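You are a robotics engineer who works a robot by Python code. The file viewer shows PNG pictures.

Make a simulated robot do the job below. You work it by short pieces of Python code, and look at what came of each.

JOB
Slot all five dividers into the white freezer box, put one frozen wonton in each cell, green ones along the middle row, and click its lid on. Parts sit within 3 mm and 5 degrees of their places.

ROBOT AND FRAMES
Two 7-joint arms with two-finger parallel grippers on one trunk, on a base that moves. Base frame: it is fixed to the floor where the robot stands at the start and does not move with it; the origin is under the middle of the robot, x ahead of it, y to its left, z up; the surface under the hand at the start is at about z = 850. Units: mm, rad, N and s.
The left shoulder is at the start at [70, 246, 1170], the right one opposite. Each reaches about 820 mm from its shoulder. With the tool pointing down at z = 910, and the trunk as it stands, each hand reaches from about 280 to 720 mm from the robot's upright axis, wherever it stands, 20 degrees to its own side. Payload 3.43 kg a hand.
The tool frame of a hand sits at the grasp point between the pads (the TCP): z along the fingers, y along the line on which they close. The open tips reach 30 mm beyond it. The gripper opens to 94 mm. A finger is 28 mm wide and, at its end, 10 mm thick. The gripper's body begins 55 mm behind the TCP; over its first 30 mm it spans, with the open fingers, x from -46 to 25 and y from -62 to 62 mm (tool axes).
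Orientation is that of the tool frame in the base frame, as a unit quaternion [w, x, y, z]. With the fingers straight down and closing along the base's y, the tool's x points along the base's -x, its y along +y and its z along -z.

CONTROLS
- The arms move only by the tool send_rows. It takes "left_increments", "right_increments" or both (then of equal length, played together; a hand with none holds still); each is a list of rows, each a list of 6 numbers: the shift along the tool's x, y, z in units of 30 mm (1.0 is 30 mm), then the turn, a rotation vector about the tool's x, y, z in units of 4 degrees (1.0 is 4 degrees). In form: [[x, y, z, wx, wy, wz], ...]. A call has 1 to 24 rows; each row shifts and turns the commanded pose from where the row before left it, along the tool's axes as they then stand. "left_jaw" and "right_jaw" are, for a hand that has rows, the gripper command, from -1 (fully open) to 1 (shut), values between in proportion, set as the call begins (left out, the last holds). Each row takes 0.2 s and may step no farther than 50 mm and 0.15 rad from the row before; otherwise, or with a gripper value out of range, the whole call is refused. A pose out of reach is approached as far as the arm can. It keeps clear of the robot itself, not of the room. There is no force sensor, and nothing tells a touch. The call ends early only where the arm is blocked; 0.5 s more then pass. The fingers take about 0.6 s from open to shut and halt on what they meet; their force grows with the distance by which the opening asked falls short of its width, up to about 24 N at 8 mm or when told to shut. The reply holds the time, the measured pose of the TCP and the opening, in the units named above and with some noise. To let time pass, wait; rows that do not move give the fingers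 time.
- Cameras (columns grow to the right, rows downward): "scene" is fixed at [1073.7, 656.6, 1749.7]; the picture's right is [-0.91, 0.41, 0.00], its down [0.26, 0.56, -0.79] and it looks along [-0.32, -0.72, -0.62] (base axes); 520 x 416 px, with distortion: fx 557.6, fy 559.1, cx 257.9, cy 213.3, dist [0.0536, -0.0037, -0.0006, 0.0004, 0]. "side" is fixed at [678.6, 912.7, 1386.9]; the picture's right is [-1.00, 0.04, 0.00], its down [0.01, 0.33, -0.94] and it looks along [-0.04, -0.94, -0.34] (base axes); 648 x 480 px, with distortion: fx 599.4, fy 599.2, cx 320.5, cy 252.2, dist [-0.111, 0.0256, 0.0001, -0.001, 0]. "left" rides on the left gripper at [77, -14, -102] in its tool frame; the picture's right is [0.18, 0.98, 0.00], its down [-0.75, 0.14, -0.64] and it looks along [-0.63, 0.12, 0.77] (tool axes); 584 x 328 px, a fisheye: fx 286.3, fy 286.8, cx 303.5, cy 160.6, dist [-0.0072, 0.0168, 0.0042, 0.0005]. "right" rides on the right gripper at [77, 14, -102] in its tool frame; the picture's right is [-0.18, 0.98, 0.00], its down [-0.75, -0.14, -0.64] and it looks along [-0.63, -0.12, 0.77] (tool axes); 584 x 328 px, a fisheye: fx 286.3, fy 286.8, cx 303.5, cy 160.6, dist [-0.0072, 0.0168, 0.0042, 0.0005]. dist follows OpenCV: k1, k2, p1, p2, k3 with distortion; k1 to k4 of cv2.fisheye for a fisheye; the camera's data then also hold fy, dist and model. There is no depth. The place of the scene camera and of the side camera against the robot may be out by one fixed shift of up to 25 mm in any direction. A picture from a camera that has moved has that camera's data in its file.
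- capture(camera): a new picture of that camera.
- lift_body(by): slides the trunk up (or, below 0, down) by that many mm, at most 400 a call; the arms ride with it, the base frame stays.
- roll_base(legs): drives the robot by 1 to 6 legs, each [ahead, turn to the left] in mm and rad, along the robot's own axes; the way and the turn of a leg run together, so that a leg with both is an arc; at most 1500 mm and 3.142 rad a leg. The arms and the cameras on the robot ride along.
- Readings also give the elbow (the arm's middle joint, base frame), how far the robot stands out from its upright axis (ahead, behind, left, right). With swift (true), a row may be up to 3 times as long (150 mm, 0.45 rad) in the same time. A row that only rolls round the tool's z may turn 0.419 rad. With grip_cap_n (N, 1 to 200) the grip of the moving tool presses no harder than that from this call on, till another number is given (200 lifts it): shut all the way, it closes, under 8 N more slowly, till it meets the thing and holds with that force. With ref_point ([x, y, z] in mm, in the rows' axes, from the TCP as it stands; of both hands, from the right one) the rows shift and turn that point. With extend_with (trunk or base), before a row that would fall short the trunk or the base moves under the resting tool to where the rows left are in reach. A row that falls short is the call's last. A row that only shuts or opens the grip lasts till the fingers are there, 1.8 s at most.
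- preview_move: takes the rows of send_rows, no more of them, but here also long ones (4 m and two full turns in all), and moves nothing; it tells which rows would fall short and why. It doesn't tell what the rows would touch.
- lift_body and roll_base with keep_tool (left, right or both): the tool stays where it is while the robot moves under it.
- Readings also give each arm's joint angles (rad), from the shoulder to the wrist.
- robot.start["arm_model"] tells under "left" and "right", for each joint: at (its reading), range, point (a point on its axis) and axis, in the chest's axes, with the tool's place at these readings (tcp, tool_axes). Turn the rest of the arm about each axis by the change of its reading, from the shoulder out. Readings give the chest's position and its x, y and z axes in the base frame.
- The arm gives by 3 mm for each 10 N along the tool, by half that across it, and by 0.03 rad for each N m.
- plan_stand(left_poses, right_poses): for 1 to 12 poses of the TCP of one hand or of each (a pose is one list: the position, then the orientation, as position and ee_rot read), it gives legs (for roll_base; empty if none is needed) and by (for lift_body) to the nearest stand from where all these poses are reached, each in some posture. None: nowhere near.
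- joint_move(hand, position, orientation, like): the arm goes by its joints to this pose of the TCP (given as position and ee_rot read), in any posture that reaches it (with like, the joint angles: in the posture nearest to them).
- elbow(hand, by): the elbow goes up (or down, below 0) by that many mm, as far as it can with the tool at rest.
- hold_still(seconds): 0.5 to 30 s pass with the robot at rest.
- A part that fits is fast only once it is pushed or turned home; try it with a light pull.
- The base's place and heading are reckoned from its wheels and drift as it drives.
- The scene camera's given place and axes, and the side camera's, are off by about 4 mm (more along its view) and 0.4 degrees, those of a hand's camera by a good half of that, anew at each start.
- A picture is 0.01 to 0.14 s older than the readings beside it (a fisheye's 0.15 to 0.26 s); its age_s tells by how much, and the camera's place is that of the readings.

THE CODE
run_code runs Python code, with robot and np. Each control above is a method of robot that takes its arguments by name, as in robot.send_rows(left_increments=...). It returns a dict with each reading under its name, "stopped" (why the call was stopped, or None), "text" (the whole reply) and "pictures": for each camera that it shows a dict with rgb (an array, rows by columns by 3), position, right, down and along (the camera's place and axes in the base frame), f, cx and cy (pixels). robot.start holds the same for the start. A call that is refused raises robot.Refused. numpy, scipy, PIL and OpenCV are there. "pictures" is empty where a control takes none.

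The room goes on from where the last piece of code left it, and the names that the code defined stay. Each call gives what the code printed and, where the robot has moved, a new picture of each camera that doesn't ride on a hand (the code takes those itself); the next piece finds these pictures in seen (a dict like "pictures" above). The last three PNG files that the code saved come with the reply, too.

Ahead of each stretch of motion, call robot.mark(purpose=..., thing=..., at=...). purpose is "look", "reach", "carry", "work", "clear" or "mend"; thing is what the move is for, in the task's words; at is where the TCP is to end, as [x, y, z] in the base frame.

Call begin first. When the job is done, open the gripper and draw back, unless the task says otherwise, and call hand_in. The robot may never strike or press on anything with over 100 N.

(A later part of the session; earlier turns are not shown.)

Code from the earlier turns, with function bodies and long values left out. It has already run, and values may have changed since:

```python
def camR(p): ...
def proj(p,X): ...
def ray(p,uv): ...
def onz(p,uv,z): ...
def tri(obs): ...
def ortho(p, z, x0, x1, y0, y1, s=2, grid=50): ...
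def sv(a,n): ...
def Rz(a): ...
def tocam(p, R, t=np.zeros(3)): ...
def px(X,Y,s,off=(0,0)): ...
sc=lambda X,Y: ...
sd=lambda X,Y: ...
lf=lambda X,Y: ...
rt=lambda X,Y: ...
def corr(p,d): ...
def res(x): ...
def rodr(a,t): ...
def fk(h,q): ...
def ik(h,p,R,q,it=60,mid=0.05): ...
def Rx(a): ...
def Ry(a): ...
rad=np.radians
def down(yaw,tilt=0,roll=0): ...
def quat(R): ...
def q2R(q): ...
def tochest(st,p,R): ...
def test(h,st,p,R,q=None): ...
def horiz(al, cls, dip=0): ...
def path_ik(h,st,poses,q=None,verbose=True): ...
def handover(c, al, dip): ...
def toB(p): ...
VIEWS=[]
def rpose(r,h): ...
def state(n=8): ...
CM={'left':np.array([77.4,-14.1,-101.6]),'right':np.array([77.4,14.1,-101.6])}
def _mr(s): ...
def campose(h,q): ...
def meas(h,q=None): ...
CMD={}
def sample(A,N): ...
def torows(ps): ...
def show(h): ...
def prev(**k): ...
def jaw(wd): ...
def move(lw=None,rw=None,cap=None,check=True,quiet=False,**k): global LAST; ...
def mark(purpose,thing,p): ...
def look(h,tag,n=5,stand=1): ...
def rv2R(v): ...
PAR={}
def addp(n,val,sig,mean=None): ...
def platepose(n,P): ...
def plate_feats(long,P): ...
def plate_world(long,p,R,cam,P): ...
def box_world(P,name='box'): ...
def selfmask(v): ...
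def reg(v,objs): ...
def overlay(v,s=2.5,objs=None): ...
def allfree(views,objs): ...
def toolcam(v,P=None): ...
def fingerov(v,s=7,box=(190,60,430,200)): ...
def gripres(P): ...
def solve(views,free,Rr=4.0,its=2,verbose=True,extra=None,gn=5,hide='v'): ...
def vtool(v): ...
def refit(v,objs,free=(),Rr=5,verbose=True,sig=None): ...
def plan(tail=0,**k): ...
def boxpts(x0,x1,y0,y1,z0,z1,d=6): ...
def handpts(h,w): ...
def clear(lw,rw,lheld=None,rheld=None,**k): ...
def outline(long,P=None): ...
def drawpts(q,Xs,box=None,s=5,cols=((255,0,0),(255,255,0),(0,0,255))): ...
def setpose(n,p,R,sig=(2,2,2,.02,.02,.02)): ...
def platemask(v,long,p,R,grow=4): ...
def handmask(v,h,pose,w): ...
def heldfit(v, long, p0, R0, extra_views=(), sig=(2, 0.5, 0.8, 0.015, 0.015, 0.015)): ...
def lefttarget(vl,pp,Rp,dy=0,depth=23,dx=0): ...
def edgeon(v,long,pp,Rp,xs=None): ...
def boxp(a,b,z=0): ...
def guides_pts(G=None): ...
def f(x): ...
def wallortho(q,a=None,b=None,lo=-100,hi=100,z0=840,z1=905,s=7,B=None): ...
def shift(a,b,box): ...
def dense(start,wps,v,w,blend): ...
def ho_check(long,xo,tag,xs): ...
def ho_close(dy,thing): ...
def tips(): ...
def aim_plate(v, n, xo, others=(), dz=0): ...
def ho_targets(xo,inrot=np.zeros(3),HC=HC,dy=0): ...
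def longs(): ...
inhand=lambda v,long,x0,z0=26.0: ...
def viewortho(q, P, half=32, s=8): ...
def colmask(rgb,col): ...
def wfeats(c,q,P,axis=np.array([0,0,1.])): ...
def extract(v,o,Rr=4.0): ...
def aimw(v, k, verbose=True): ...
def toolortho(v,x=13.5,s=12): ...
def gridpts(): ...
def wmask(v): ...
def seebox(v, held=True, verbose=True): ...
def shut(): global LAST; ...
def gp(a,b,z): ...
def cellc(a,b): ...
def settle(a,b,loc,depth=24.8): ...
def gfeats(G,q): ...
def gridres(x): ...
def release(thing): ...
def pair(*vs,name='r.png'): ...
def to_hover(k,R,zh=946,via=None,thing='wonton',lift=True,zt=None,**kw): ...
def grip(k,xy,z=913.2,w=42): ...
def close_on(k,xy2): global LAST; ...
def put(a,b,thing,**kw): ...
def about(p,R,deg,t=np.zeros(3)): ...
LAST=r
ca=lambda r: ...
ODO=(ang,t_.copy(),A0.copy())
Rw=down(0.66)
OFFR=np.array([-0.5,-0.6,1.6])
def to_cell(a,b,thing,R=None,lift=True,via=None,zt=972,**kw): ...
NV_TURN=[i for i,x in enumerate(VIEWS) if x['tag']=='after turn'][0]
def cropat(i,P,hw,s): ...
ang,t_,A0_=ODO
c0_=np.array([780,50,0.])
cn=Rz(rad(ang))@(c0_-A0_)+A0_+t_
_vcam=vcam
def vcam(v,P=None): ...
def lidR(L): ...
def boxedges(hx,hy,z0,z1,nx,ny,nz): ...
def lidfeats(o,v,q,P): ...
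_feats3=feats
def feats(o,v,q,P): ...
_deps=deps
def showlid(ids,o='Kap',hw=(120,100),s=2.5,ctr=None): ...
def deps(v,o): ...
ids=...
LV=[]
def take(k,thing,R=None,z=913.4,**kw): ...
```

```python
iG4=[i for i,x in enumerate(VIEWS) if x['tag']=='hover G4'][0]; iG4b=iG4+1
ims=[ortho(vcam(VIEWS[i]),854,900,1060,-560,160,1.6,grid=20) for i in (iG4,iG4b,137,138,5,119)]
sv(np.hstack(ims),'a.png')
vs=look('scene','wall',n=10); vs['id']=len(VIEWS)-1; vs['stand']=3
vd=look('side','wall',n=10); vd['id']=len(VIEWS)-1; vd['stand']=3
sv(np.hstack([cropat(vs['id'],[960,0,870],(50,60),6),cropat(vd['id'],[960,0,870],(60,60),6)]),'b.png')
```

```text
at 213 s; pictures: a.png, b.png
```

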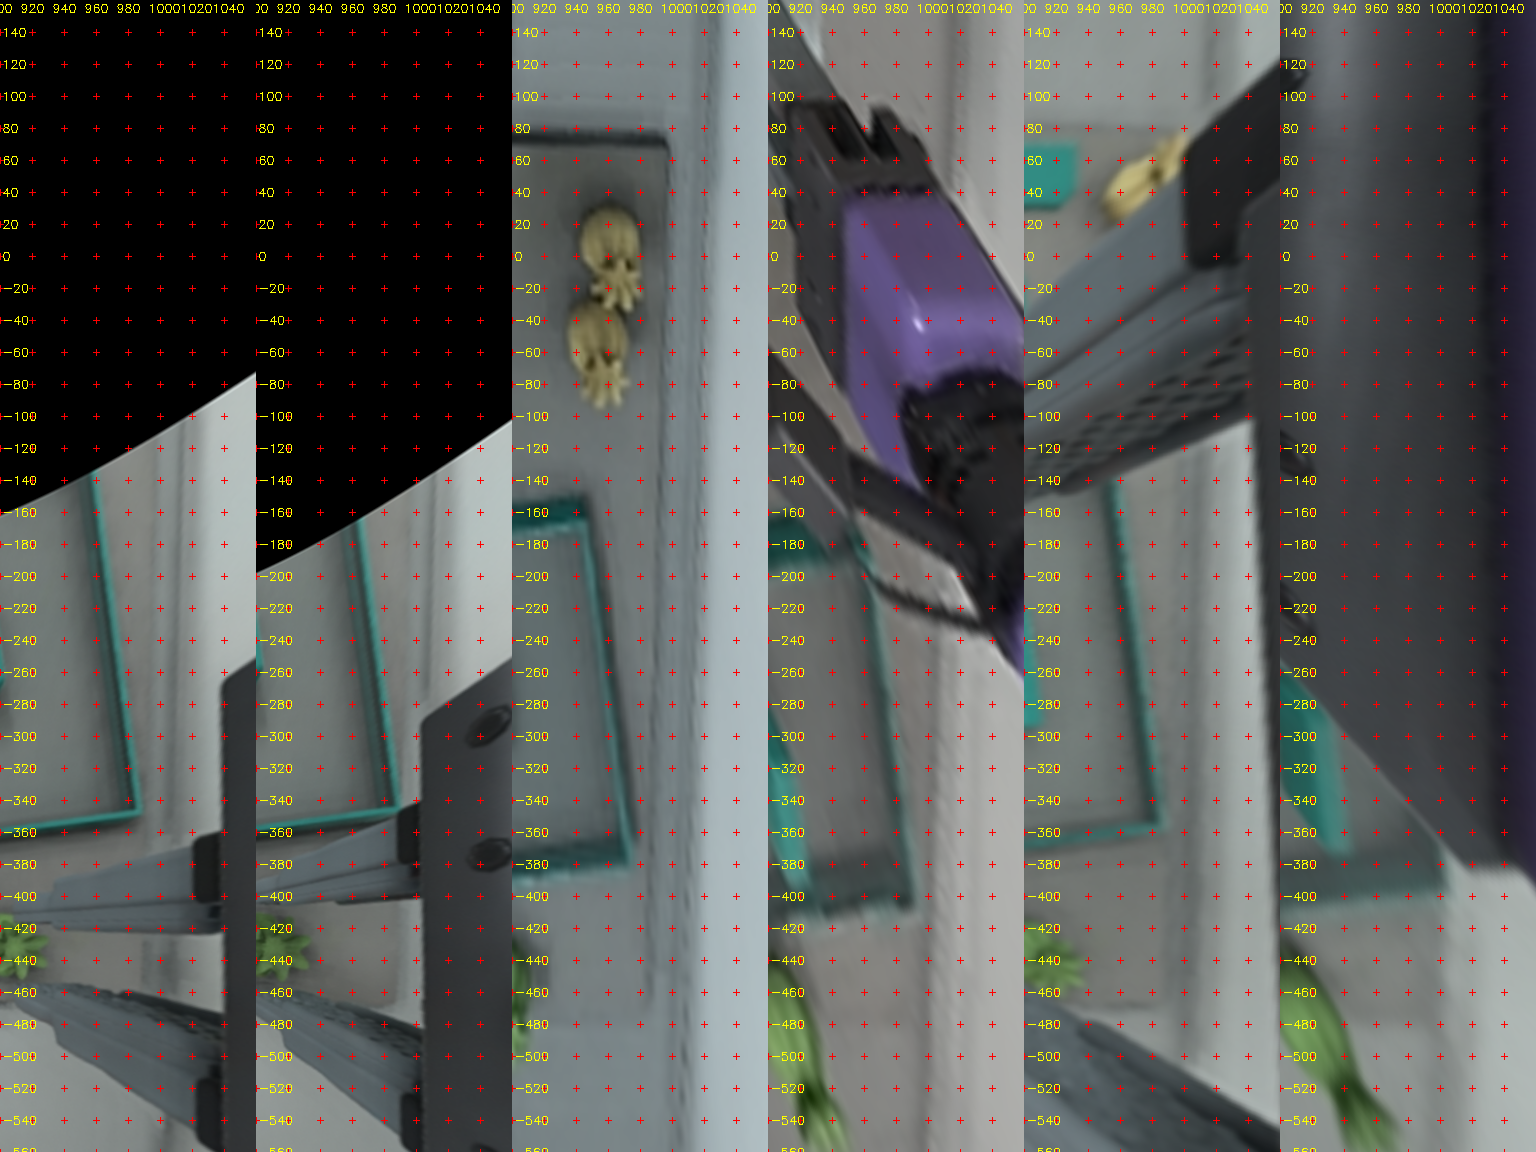

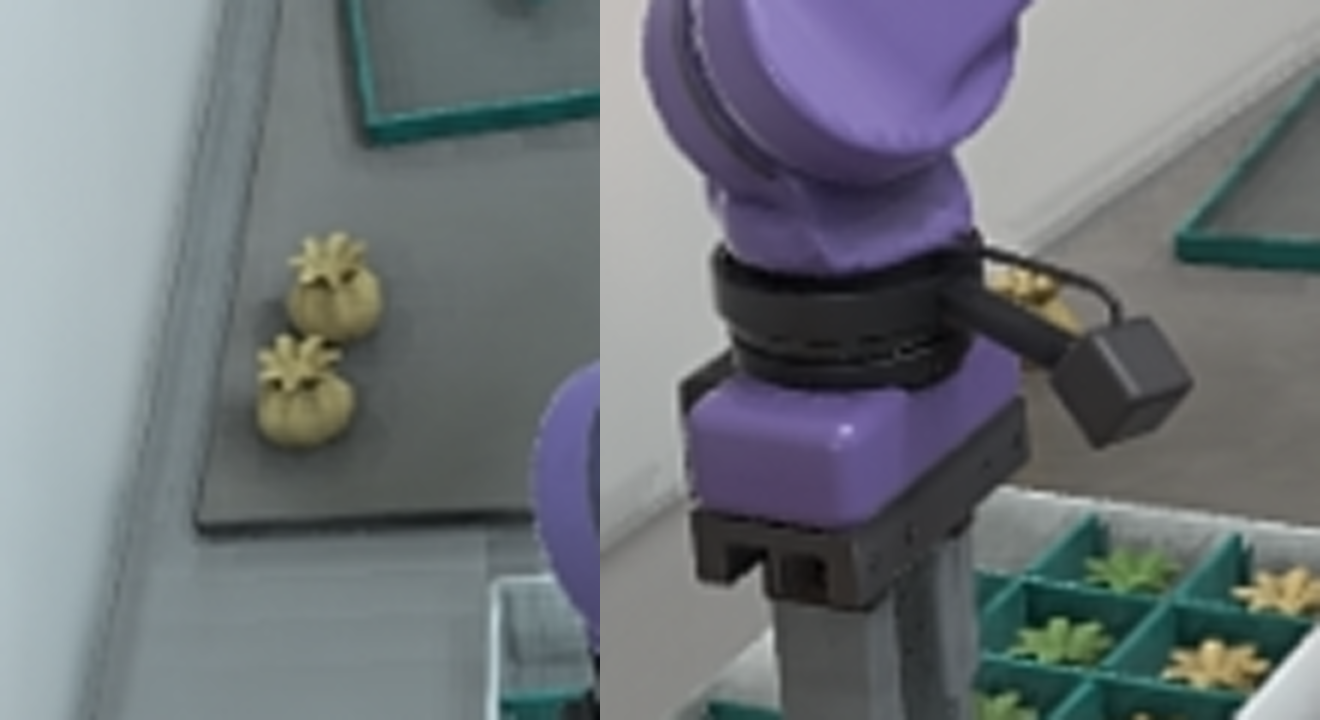

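```python
def toff(R): return np.r_[-26*R[:2,2],0]
def to_hover(k,R,zh=946,via=None,thing='wonton',lift=True,zt=None,**kw):
    c,R0=CMD['right']; W=PAR['W'+k]; p=np.r_[W[:2]-OFFR[:2],zh]+toff(R)
    mark('reach',thing,np.r_[W[:2],915]+toff(R))
    wps=[]
    if lift: wps+=[(c+[0,0,10],R0,13),(np.r_[c[:2],zt or zh+4],R0,25)]
    wps+=(via or [])+[(p,R)]
    move(right=wps,tail=3,blend=1.5,**kw)
    v=look('right','hover '+k); xy,n,x=aimw(v,k)
    return v,xy+toff(R)[:2],n,x
def pick2(k,xy,z=913.4):
    o=toff(CMD['right'][1])[:2]
    xy=.5*xy+.5*(PAR['Wt'][:2]-OFFR[:2]+o)
    v0,xy2,n,x0=grip(k,xy,z=z); xy2=xy2+o; sv(overlay(x0,2),'o2.png')
    assert n>=10 and np.linalg.norm(xy2-CMD['right'][0][:2])<3.5
    vh=close_on(k,xy2); pair(v0,vh)
def take(k,thing,R=None,z=913.4,**kw):
    v,xy,n,x=to_hover(k,Rw if R is None else R,thing=thing,rw=24.4,**kw); sv(overlay(x,2),'o.png')
    assert n>=10 and np.linalg.norm(xy-CMD['right'][0][:2])<6
    pick2(k,xy,z)
def seew(v):
    G,loc,n,x=seebox(v,verbose=False); loc=loc-Rz(-rad(G[2]))@toff(CMD['right'][1]); print('grid',G.round(2),'pts',n,'wonton in grid',loc.round(1)); return loc,n,x
def put(a,b,thing,R=None,via=None,zt=972,dd=0):
    c,R0=CMD['right']; R=Rw if R is None else R; aa,bb=cellc(a,b); p=gp(a,bb,930+dd)-OFFR+toff(R)
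    mark('carry',thing+' into its cell',gp(a,bb,920)+toff(R))
    wps=[(c+[0,0,15],R0,18),(np.r_[c[:2],zt],R0,32)]+(via or [])+[(np.r_[p[:2],zt],R),(np.r_[p[:2],950],R,16),(p,R,13)]
    move(right=wps,tail=3,blend=1.5)
    v=look('right','cell %d %d'%(a,b)); loc,n,x=seew(v); sv(overlay(x,2),'o.png')
    assert n>30 and np.hypot(loc[0]-a,loc[1]-bb)<4.5 and 30<loc[2]<40
    c,R=CMD['right']; d=Rz(rad(PAR['Grid'][2]))@np.array([a-loc[0],bb-loc[1],0]); dz=(26.0 if abs(b)<50 else 25.0)+dd-loc[2]
    move(right=[(c+d+[0,0,dz*.3],R,None,.8),(c+d+[0,0,dz],R,None,1.2)],blend=.6,tail=2,check=False,quiet=True)
    v=look('right','low %d %d'%(a,b)); loc,n,x=seew(v)
    assert abs(loc[0]-a)<1.8 and abs(loc[1]-bb)<1.1 and n>30 and loc[2]<27.8+dd
    v2=release(thing); pair(v,v2)
Rt=down(0.7,10); print(Rt[:,2],toff(Rt))
H=handpts('right',42)@Rt.T+np.r_[PAR['WY2'][:2],915]+toff(Rt); print('umax',H[:,0].max())
v,xy,n,x=to_hover('Y2',Rt,thing='fifth yellow wonton',rw=24.6); sv(overlay(x,2),'o.png'); print(xy,CMD['right'][0])
```

```text
[ 0.17  0.   -0.98] [-4.51 -0.06  0.  ]
umax 989.7228247587531
15 rows: every row is in reach
t 216.1 chest z 1170.0
right at [954.5  25.5 948.5] meas-cmd [0.8 0.8 2.5] rot [ 0.13 -0.39  0.06] w 25.1 q [2.344, 0.316, -0.136, 1.48, -0.047, -0.764, 0.571]
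Y2 seen [959.5  25.6 860.1] moved [1.7 1.5] pts 24 rel [  4.9   0.1 -88.4]
[954.15  24.69] [953.72  24.63 946.  ]
at 216 s; pictures: scene, side, o.png
```

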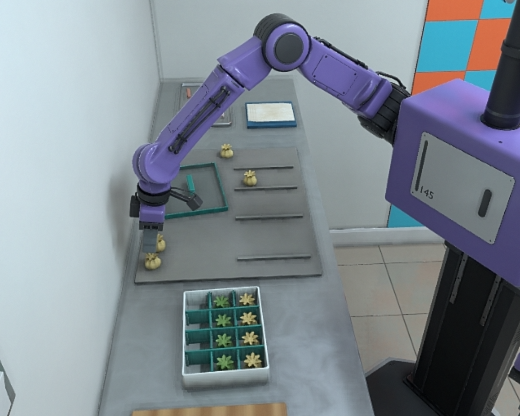

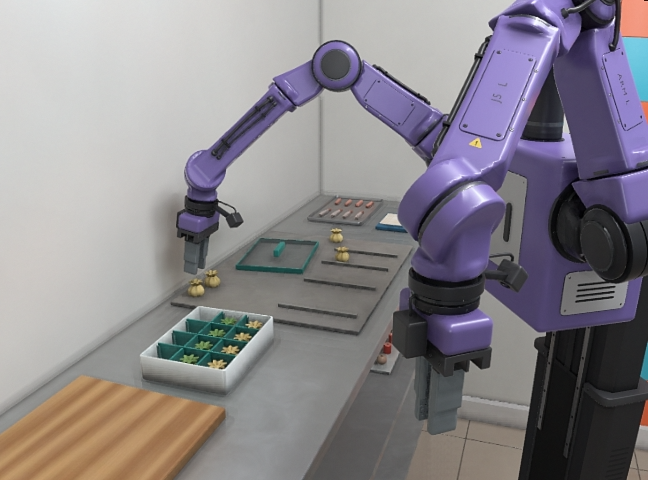

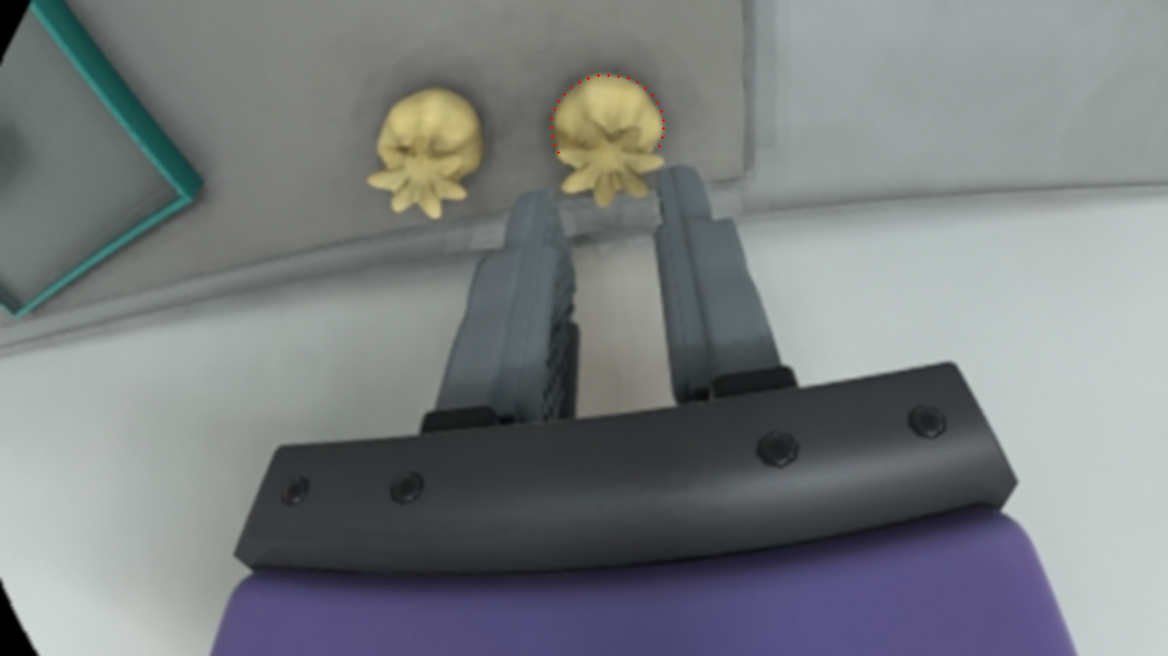

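```python
PAR['Wt'][:2]-=[1.0,1.0]
pick2('Y2',xy,z=912.0)
put(50,75,'fifth yellow wonton',R=Rt,dd=.5)
```

```text
Y2 seen [958.   24.9 860.1] moved [0.2 0.9] pts 24 rel [  3.6  -0.  -54.7]
held w 25.4 shift [-0.9 -0.1  0. ]
18 rows: every row is in reach
t 224.1 chest z 1169.9
right at [849.3 327.1 930.7] meas-cmd [ 0.2 -0.4  1.8] rot [-0.16 -0.27 -0.03] w 25.4 q [2.072, -0.244, 0.148, 1.073, 0.08, -1.014, 1.196]
grid [804.17 249.52   0.69 894.29] pts 133 wonton in grid [50.6 77.  36.4]
grid [804.65 249.98   0.71 895.1 ] pts 136 wonton in grid [49.7 75.3 25.3]
grid [804.01 250.11   0.58 894.99] pts 134 tcp in grid [45.3 76.5 25.1]
w 25.4 -> 28.1
at 226 s; pictures: scene, side, o2.png, o.png, r.png
```

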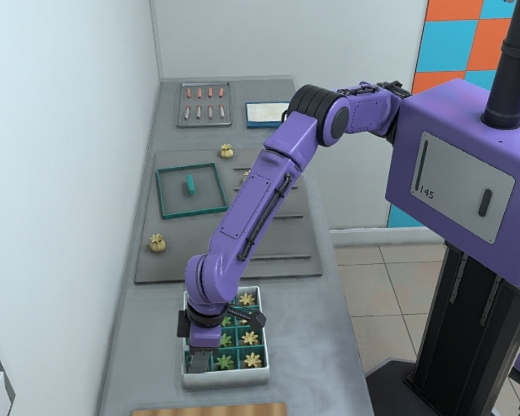

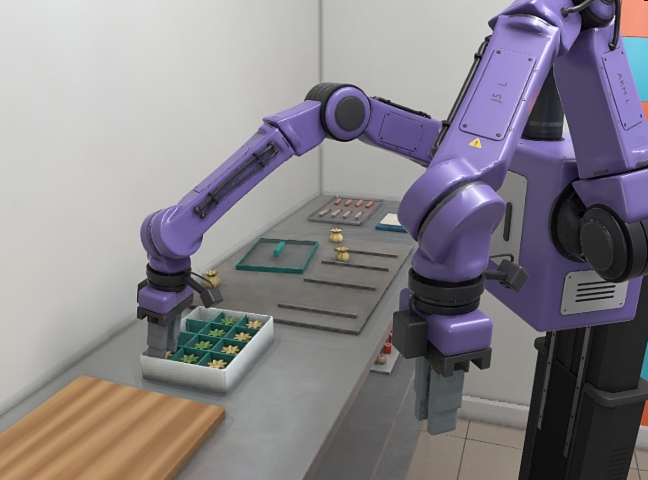

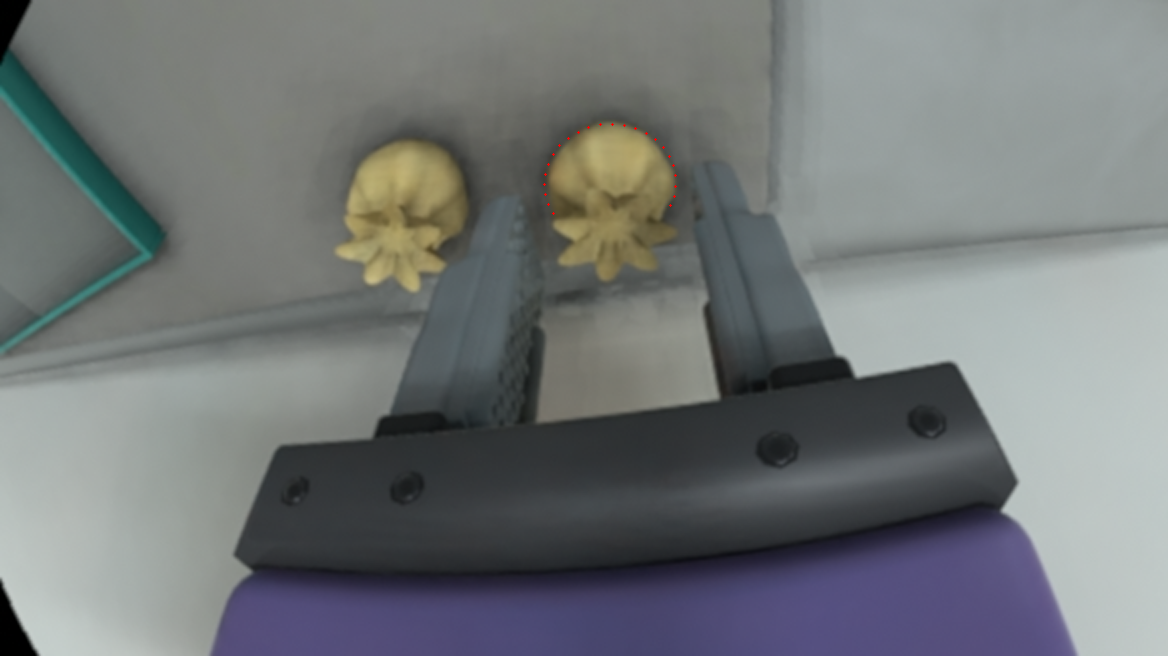

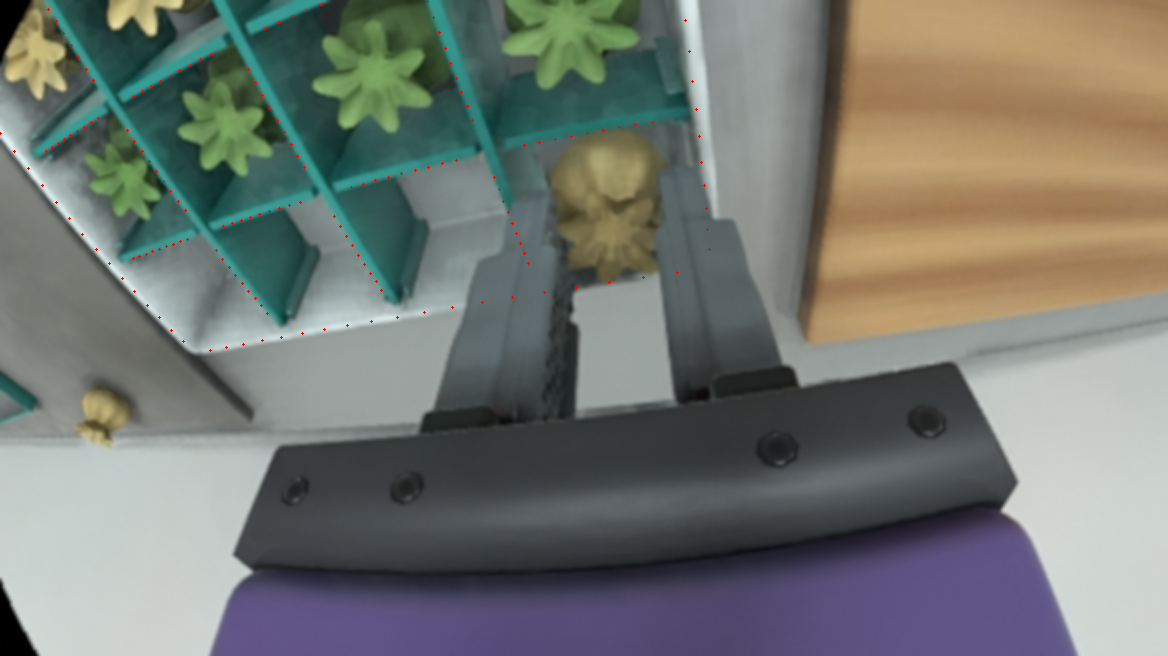

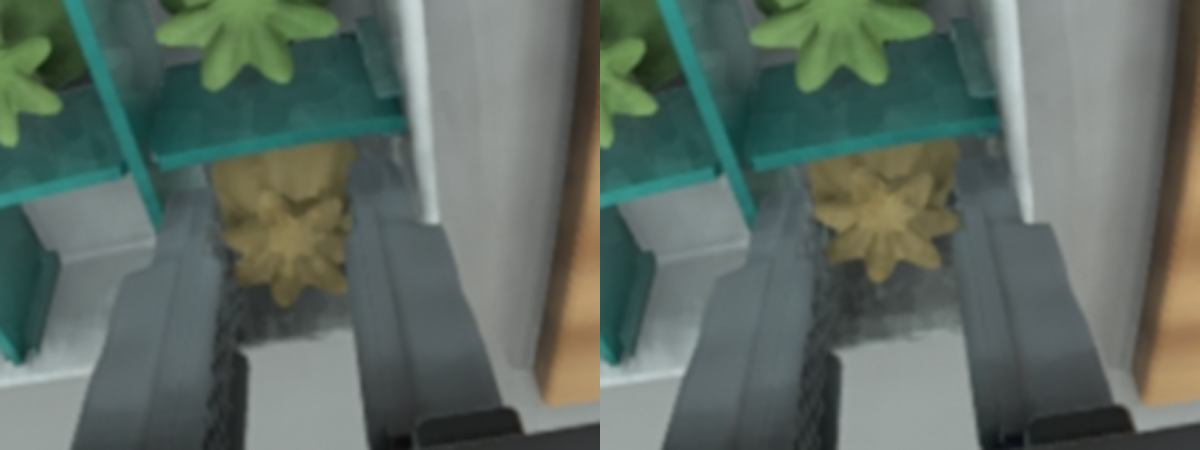

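```python
PAR['WY3'][:2]+=[0.4,0.9]
v,xy,n,x=to_hover('Y3',Rt,thing='sixth yellow wonton',rw=25.0); sv(overlay(x,2),'o.png')
assert n>=10 and np.linalg.norm(xy-CMD['right'][0][:2])<6
PAR['Wt'][:2]-=[1.6,0.8]
pick2('Y3',xy,z=912.0)
put(50,25,'sixth yellow wonton',R=Rt,dd=.8)
```

```text
15 rows: every row is in reach
t 229.4 chest z 1168.2
right at [946.  -32.4 948.4] meas-cmd [0.5 0.  2.4] rot [-0.13 -0.3  -0.02] w 25.0 q [2.438, 0.449, -0.187, 1.567, -0.188, -0.735, 0.546]
Y3 seen [950.  -33.8 860.1] moved [ 0.4 -0.8] pts 24 rel [  4.   -1.4 -88.3]
Y3 seen [950.  -32.9 860.1] moved [0.4 0. ] pts 22 rel [  4.1  -0.1 -53.5]
held w 25.5 shift [-0. -0.  0.]
18 rows: every row is in reach
t 236.1 chest z 1170.7
right at [849.3 276.7 930.7] meas-cmd [-0.5  0.6  1.5] rot [-0.18 -0.25 -0.  ] w 25.5 q [2.192, -0.182, 0.124, 1.312, 0.052, -0.869, 1.094]
grid [802.92 250.82   0.66 894.95] pts 109 wonton in grid [51.1 25.4 35.8]
grid [803.59 250.19   0.64 894.89] pts 112 wonton in grid [50.7 25.1 27.1]
grid [803.66 250.85   0.63 895.79] pts 102 tcp in grid [46.1 24.5 26.1]
w 25.5 -> 27.3
at 238 s; pictures: scene, side, o2.png, o.png, r.png
```

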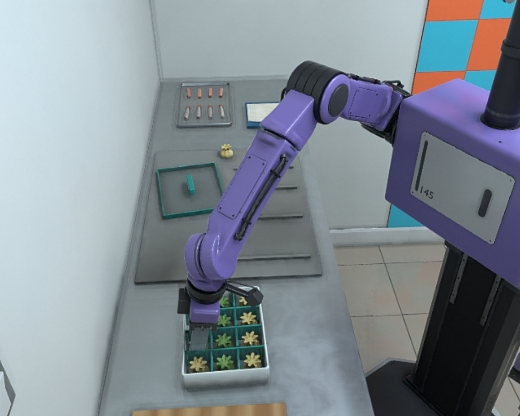

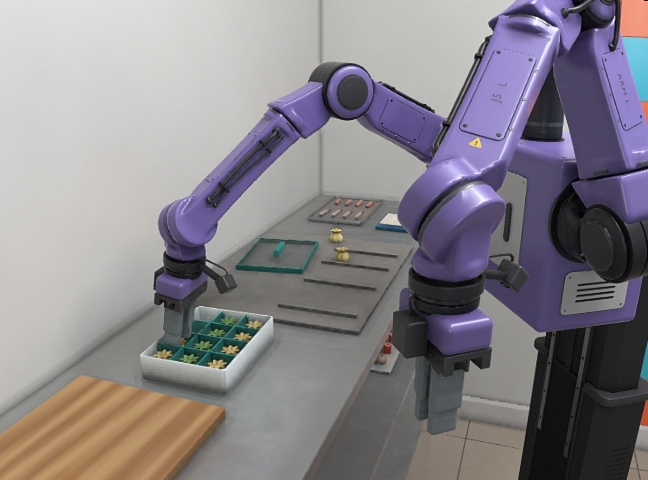

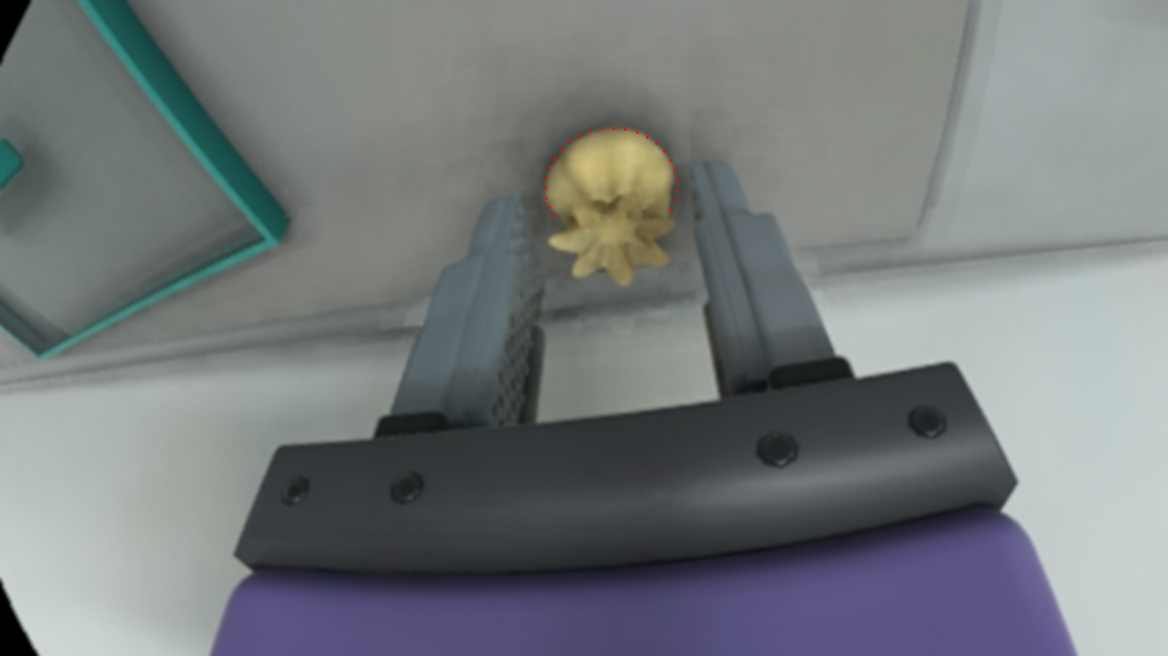

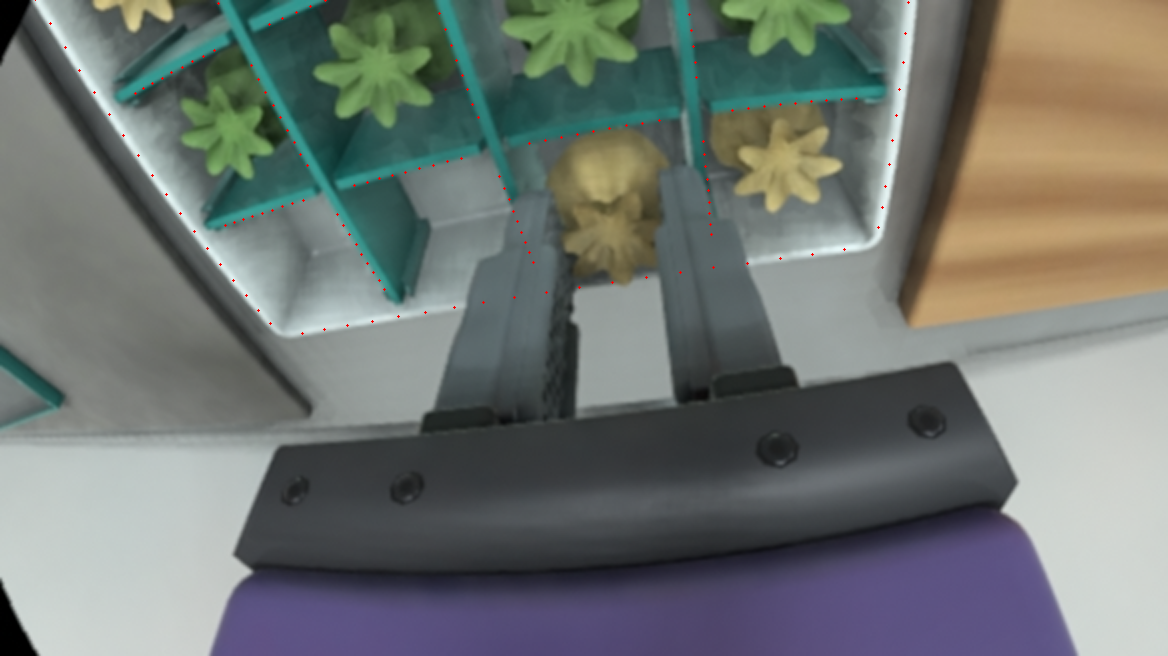

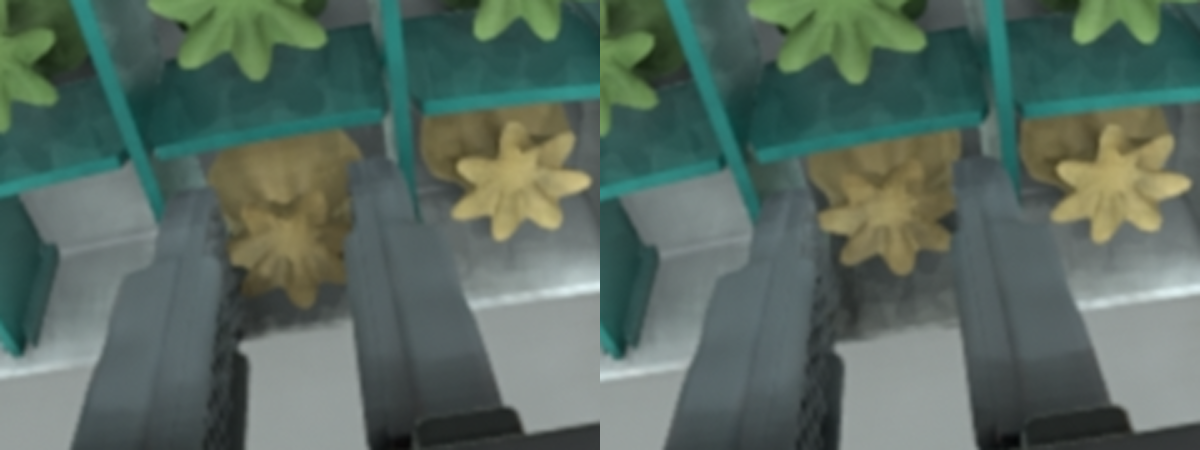

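```python
take('Y7','seventh yellow wonton',via=[(np.array([795,-90,950.]),down(.66,3))])
put(50,-25,'seventh yellow wonton',via=[(np.array([795,-90,972.]),Rw)])
```

```text
20 rows: every row is in reach
t 242.3 chest z 1171.2
right at [ 715.8 -280.4  948.8] meas-cmd [ 0.1 -0.9  2.8] rot [ 0.13 -0.3  -0.33] w 24.2 q [2.964, 0.422, -1.096, 2.176, 0.105, -0.585, -0.422]
Y7 seen [ 714.5 -281.1  860.1] moved [-0.7 -1. ] pts 22 rel [ -1.3  -0.7 -88.8]
Y7 seen [ 713.7 -279.4  860.1] moved [-1.4  0.6] pts 24 rel [ -0.8  -0.2 -55.3]
held w 25.1 shift [-0. -0.  0.]
23 rows: every row is in reach
t 250.0 chest z 1167.9
right at [855.3 226.8 930.7] meas-cmd [ 0.9 -0.2  2.3] rot [ 0.08 -0.28 -0.22] w 25.1 q [2.199, -0.204, -0.082, 1.332, 0.515, -1.021, 0.764]
grid [804.03 250.66   0.56 896.28] pts 88 wonton in grid [ 51.  -24.4  34.4]
grid [803.58 250.77   0.62 896.84] pts 96 wonton in grid [ 50.6 -25.2  25. ]
grid [804.11 249.79   0.65 895.4 ] pts 93 tcp in grid [ 49.9 -24.9  26.1]
w 25.1 -> 27.6
at 252 s; pictures: scene, side, o2.png, o.png, r.png
```

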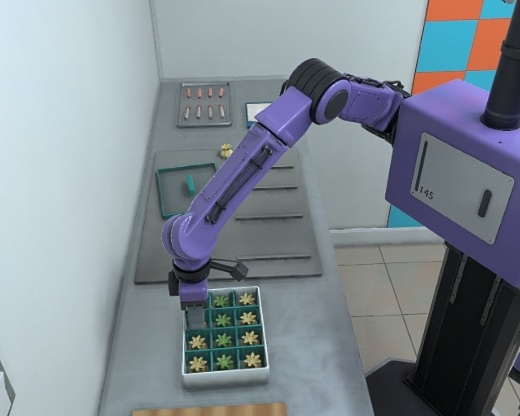

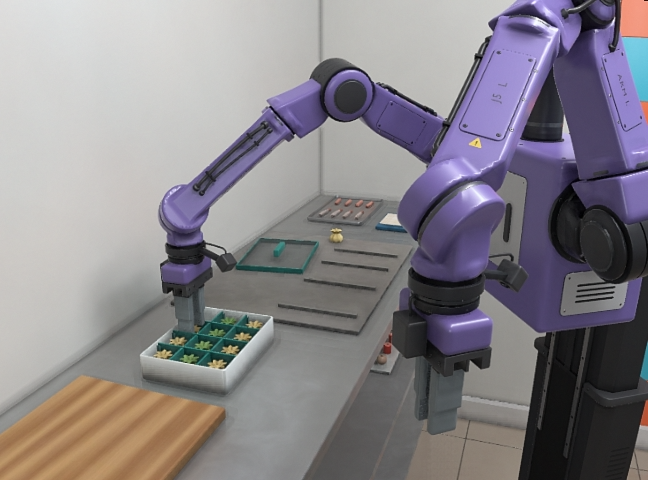

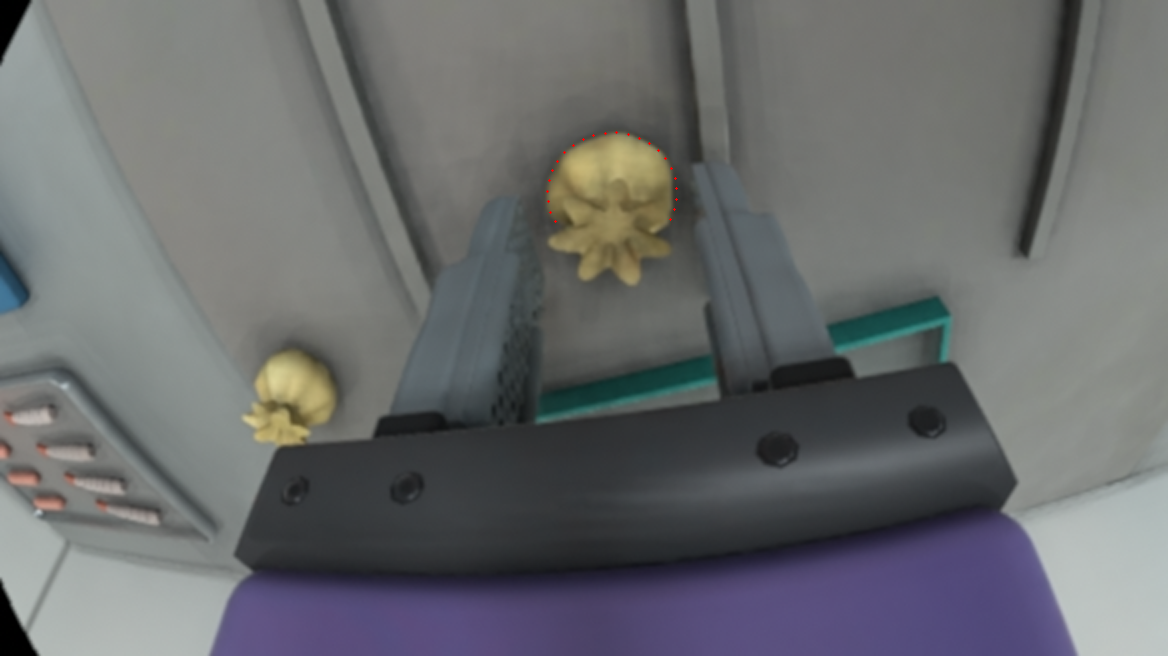

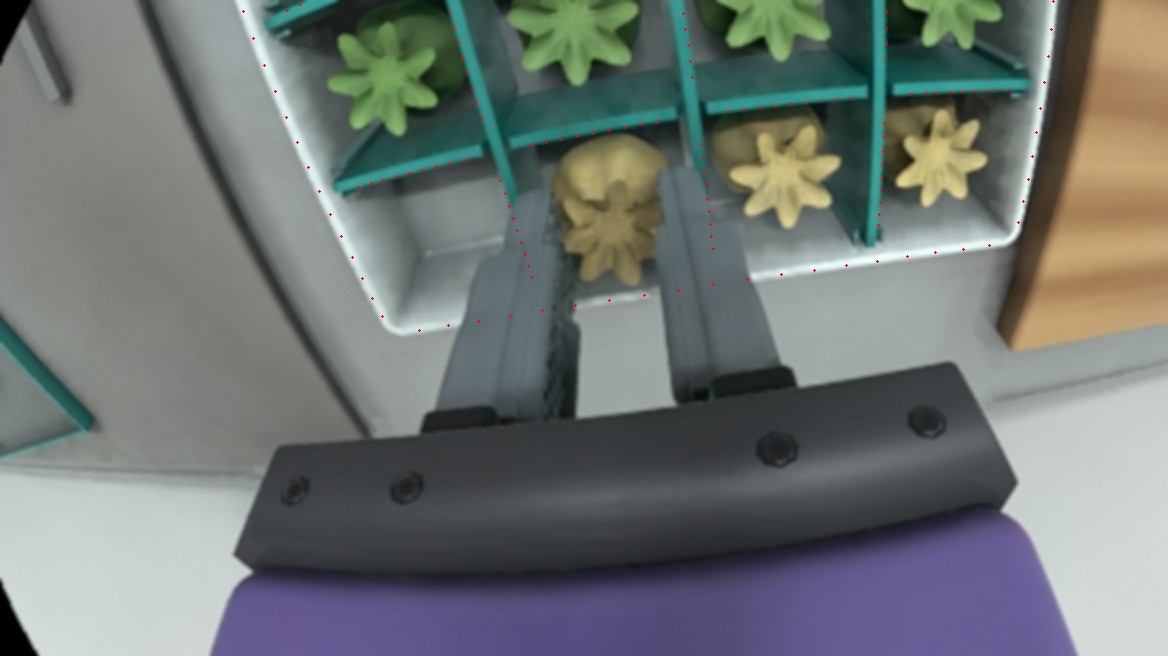

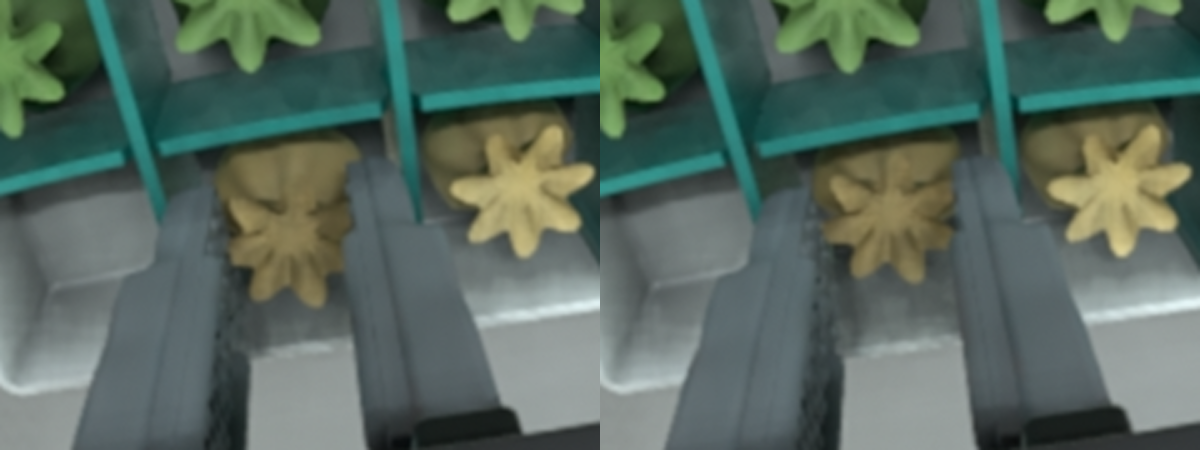

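```python
take('Y8','last yellow wonton')
put(50,-75,'last yellow wonton')
```

```text
22 rows: every row is in reach
t 256.8 chest z 1170.2
right at [ 774.3 -424.   947.9] meas-cmd [0.1 0.3 1.9] rot [-0.07 -0.34 -0.04] w 24.5 q [2.684, 0.686, -1.23, 1.588, 0.572, -0.932, -0.759]
Y8 seen [ 773.3 -425.2  860.1] moved [-0.4 -0.2] pts 22 rel [ -1.   -1.1 -87.8]
Y8 seen [ 772.5 -425.1  860.1] moved [-1.2 -0.2] pts 24 rel [ -0.4  -0.5 -55.1]
held w 25.4 shift [-0. -0.  0.]
25 rows: every row is in reach
t 265.4 chest z 1168.4
right at [855.1 176.1 928.9] meas-cmd [-0.3  0.7  0.5] rot [ 0.05 -0.27 -0.08] w 25.4 q [2.258, -0.216, -0.187, 1.489, 0.641, -0.955, 0.557]
grid [803.67 250.58   0.6  895.86] pts 85 wonton in grid [ 50.7 -75.   33.1]
grid [804.91 251.13   0.56 895.54] pts 88 wonton in grid [ 49.6 -75.9  27. ]
grid [804.81 250.97   0.56 895.5 ] pts 86 tcp in grid [ 49.6 -75.9  26.9]
w 25.4 -> 27.7
at 268 s; pictures: scene, side, o2.png, o.png, r.png
```

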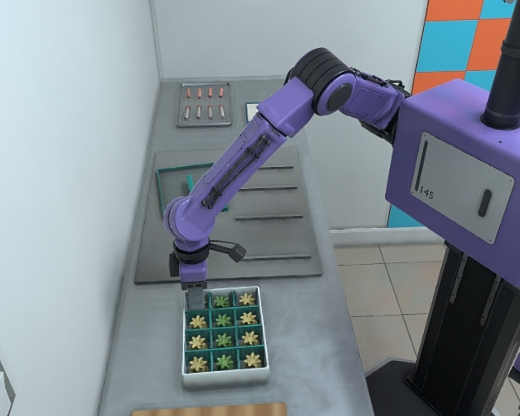

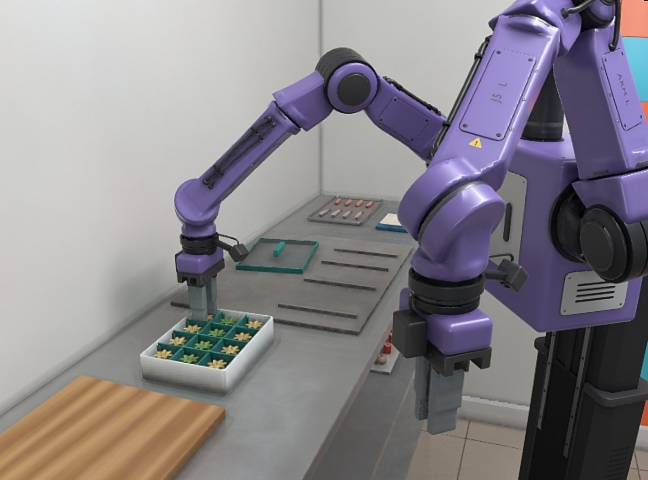

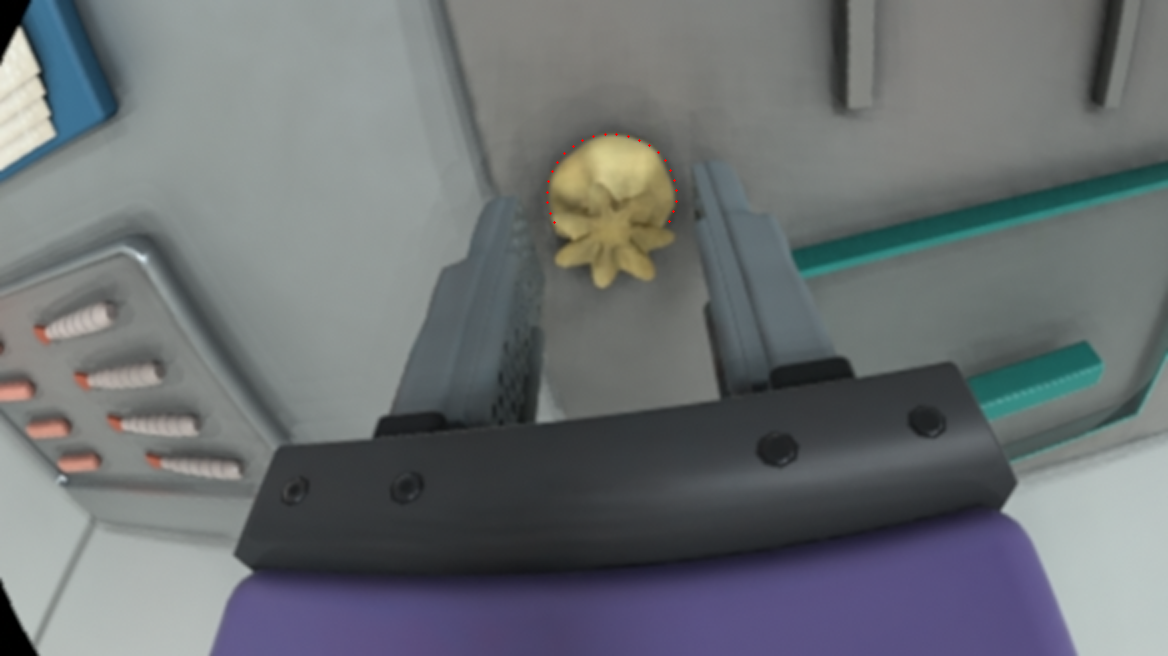

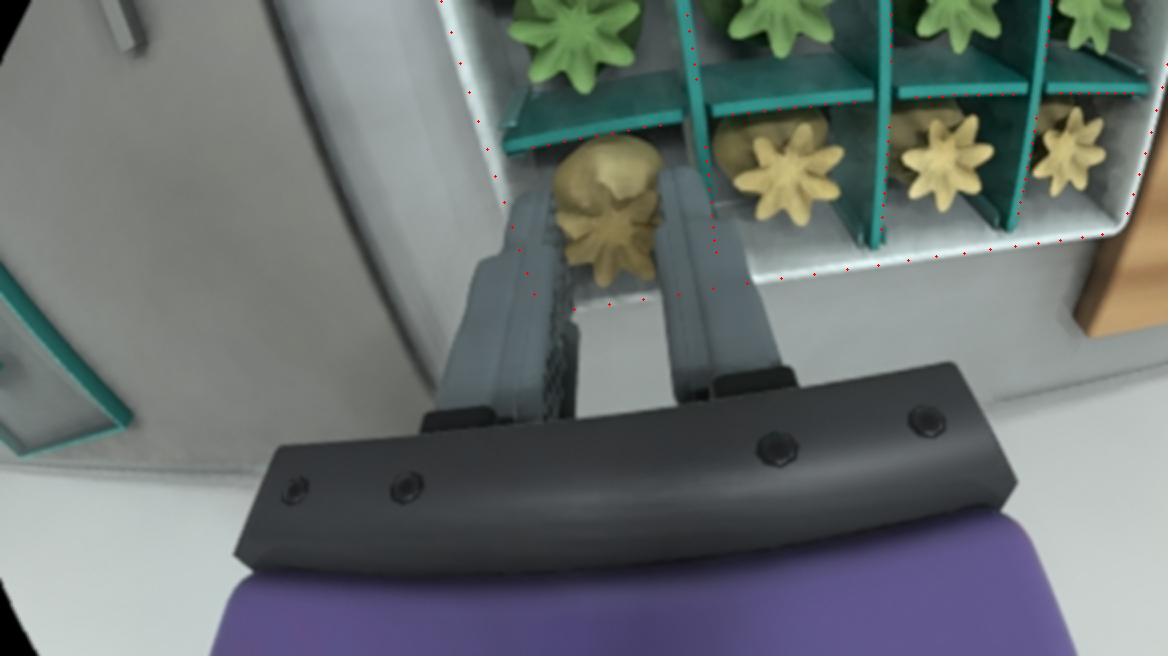

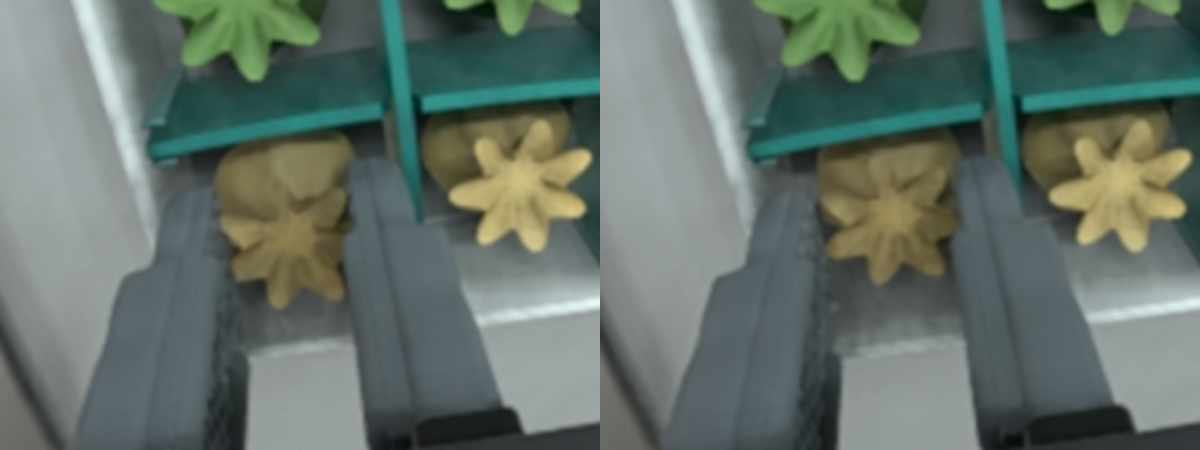

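```python
L=PAR['Kap']; Rk=down(L[3]-90); c,R0=CMD['right']
hov=np.r_[L[:2]-OFFR[:2],950]
mark('reach','lid',np.r_[L[:2],904])
kw=dict(right=[(c+[0,0,10],R0,13),(np.r_[c[:2],950],R0,25),(hov,Rk)],blend=1.5,tail=3)
move(rw=24.6,**kw)
vk=look('right','hover lid',n=8); reg(vk,['Kap'])
addp('Kap2',PAR['Kap'],[6,6,.1,2,.01,.01]); x=dict(vk); x['objs']=['Kap2']
solve([x],['Kap2'],Rr=5,its=2); sv(overlay(x,2),'o.png'); print(LAST['text'])
```

```text
17 rows: every row is in reach
t 271.1 chest z 1170.4
right at [ 875.9 -258.6  952.1] meas-cmd [-0.1  0.2  2.1] rot [ 0.03 -0.45  0.09] w 24.9 q [2.374, 0.368, -0.888, 1.611, 0.796, -0.979, 0.974]
Kap2 [ 875.1  -258.33  860.12    7.58   -0.     -0.  ] +- [0.11 0.23 0.1  0.17 0.01 0.01]
(171, 'right', 'hover lid') Kap2:51/0.53
t: 271.1
left_position: [546.8, 402.7, 1049.5]
left_ee_rot: [-0.002, -0.15, 0.989, -0.001]
left_gripper_width: 15.9
left_joint angles: [2.962, -0.297, -0.436, 2.304, 0.728, -0.997, -0.342]
left_elbow: [373.3, 195.8, 1441.1]
right_position: [734.6, -542.2, 951.9]
right_ee_rot: [0.003, 0.778, 0.628, 0.003]
right_gripper_width: 24.9
right_joint angles: [2.374, 0.368, -0.888, 1.611, 0.796, -0.979, 0.974]
right_elbow: [593.1, -316.5, 1345.7]
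right joints allow a turn about the tool's z of: [2.094, -4.712]
trunk travel left (down, up): [-750.0, 90.0]
robot x, y, heading: [262.3, -1.4, 0.186]
stands out: [431.0, 272.0, 399.0, 679.0]
chest position: [261.7, -0.1, 1170.4]
chest axes: [[0.9823, 0.1874, -0.0001], [-0.1874, 0.9823, 0.0003], [0.0001, -0.0003, 1.0]]
at 271 s; pictures: scene, side, o.png
```

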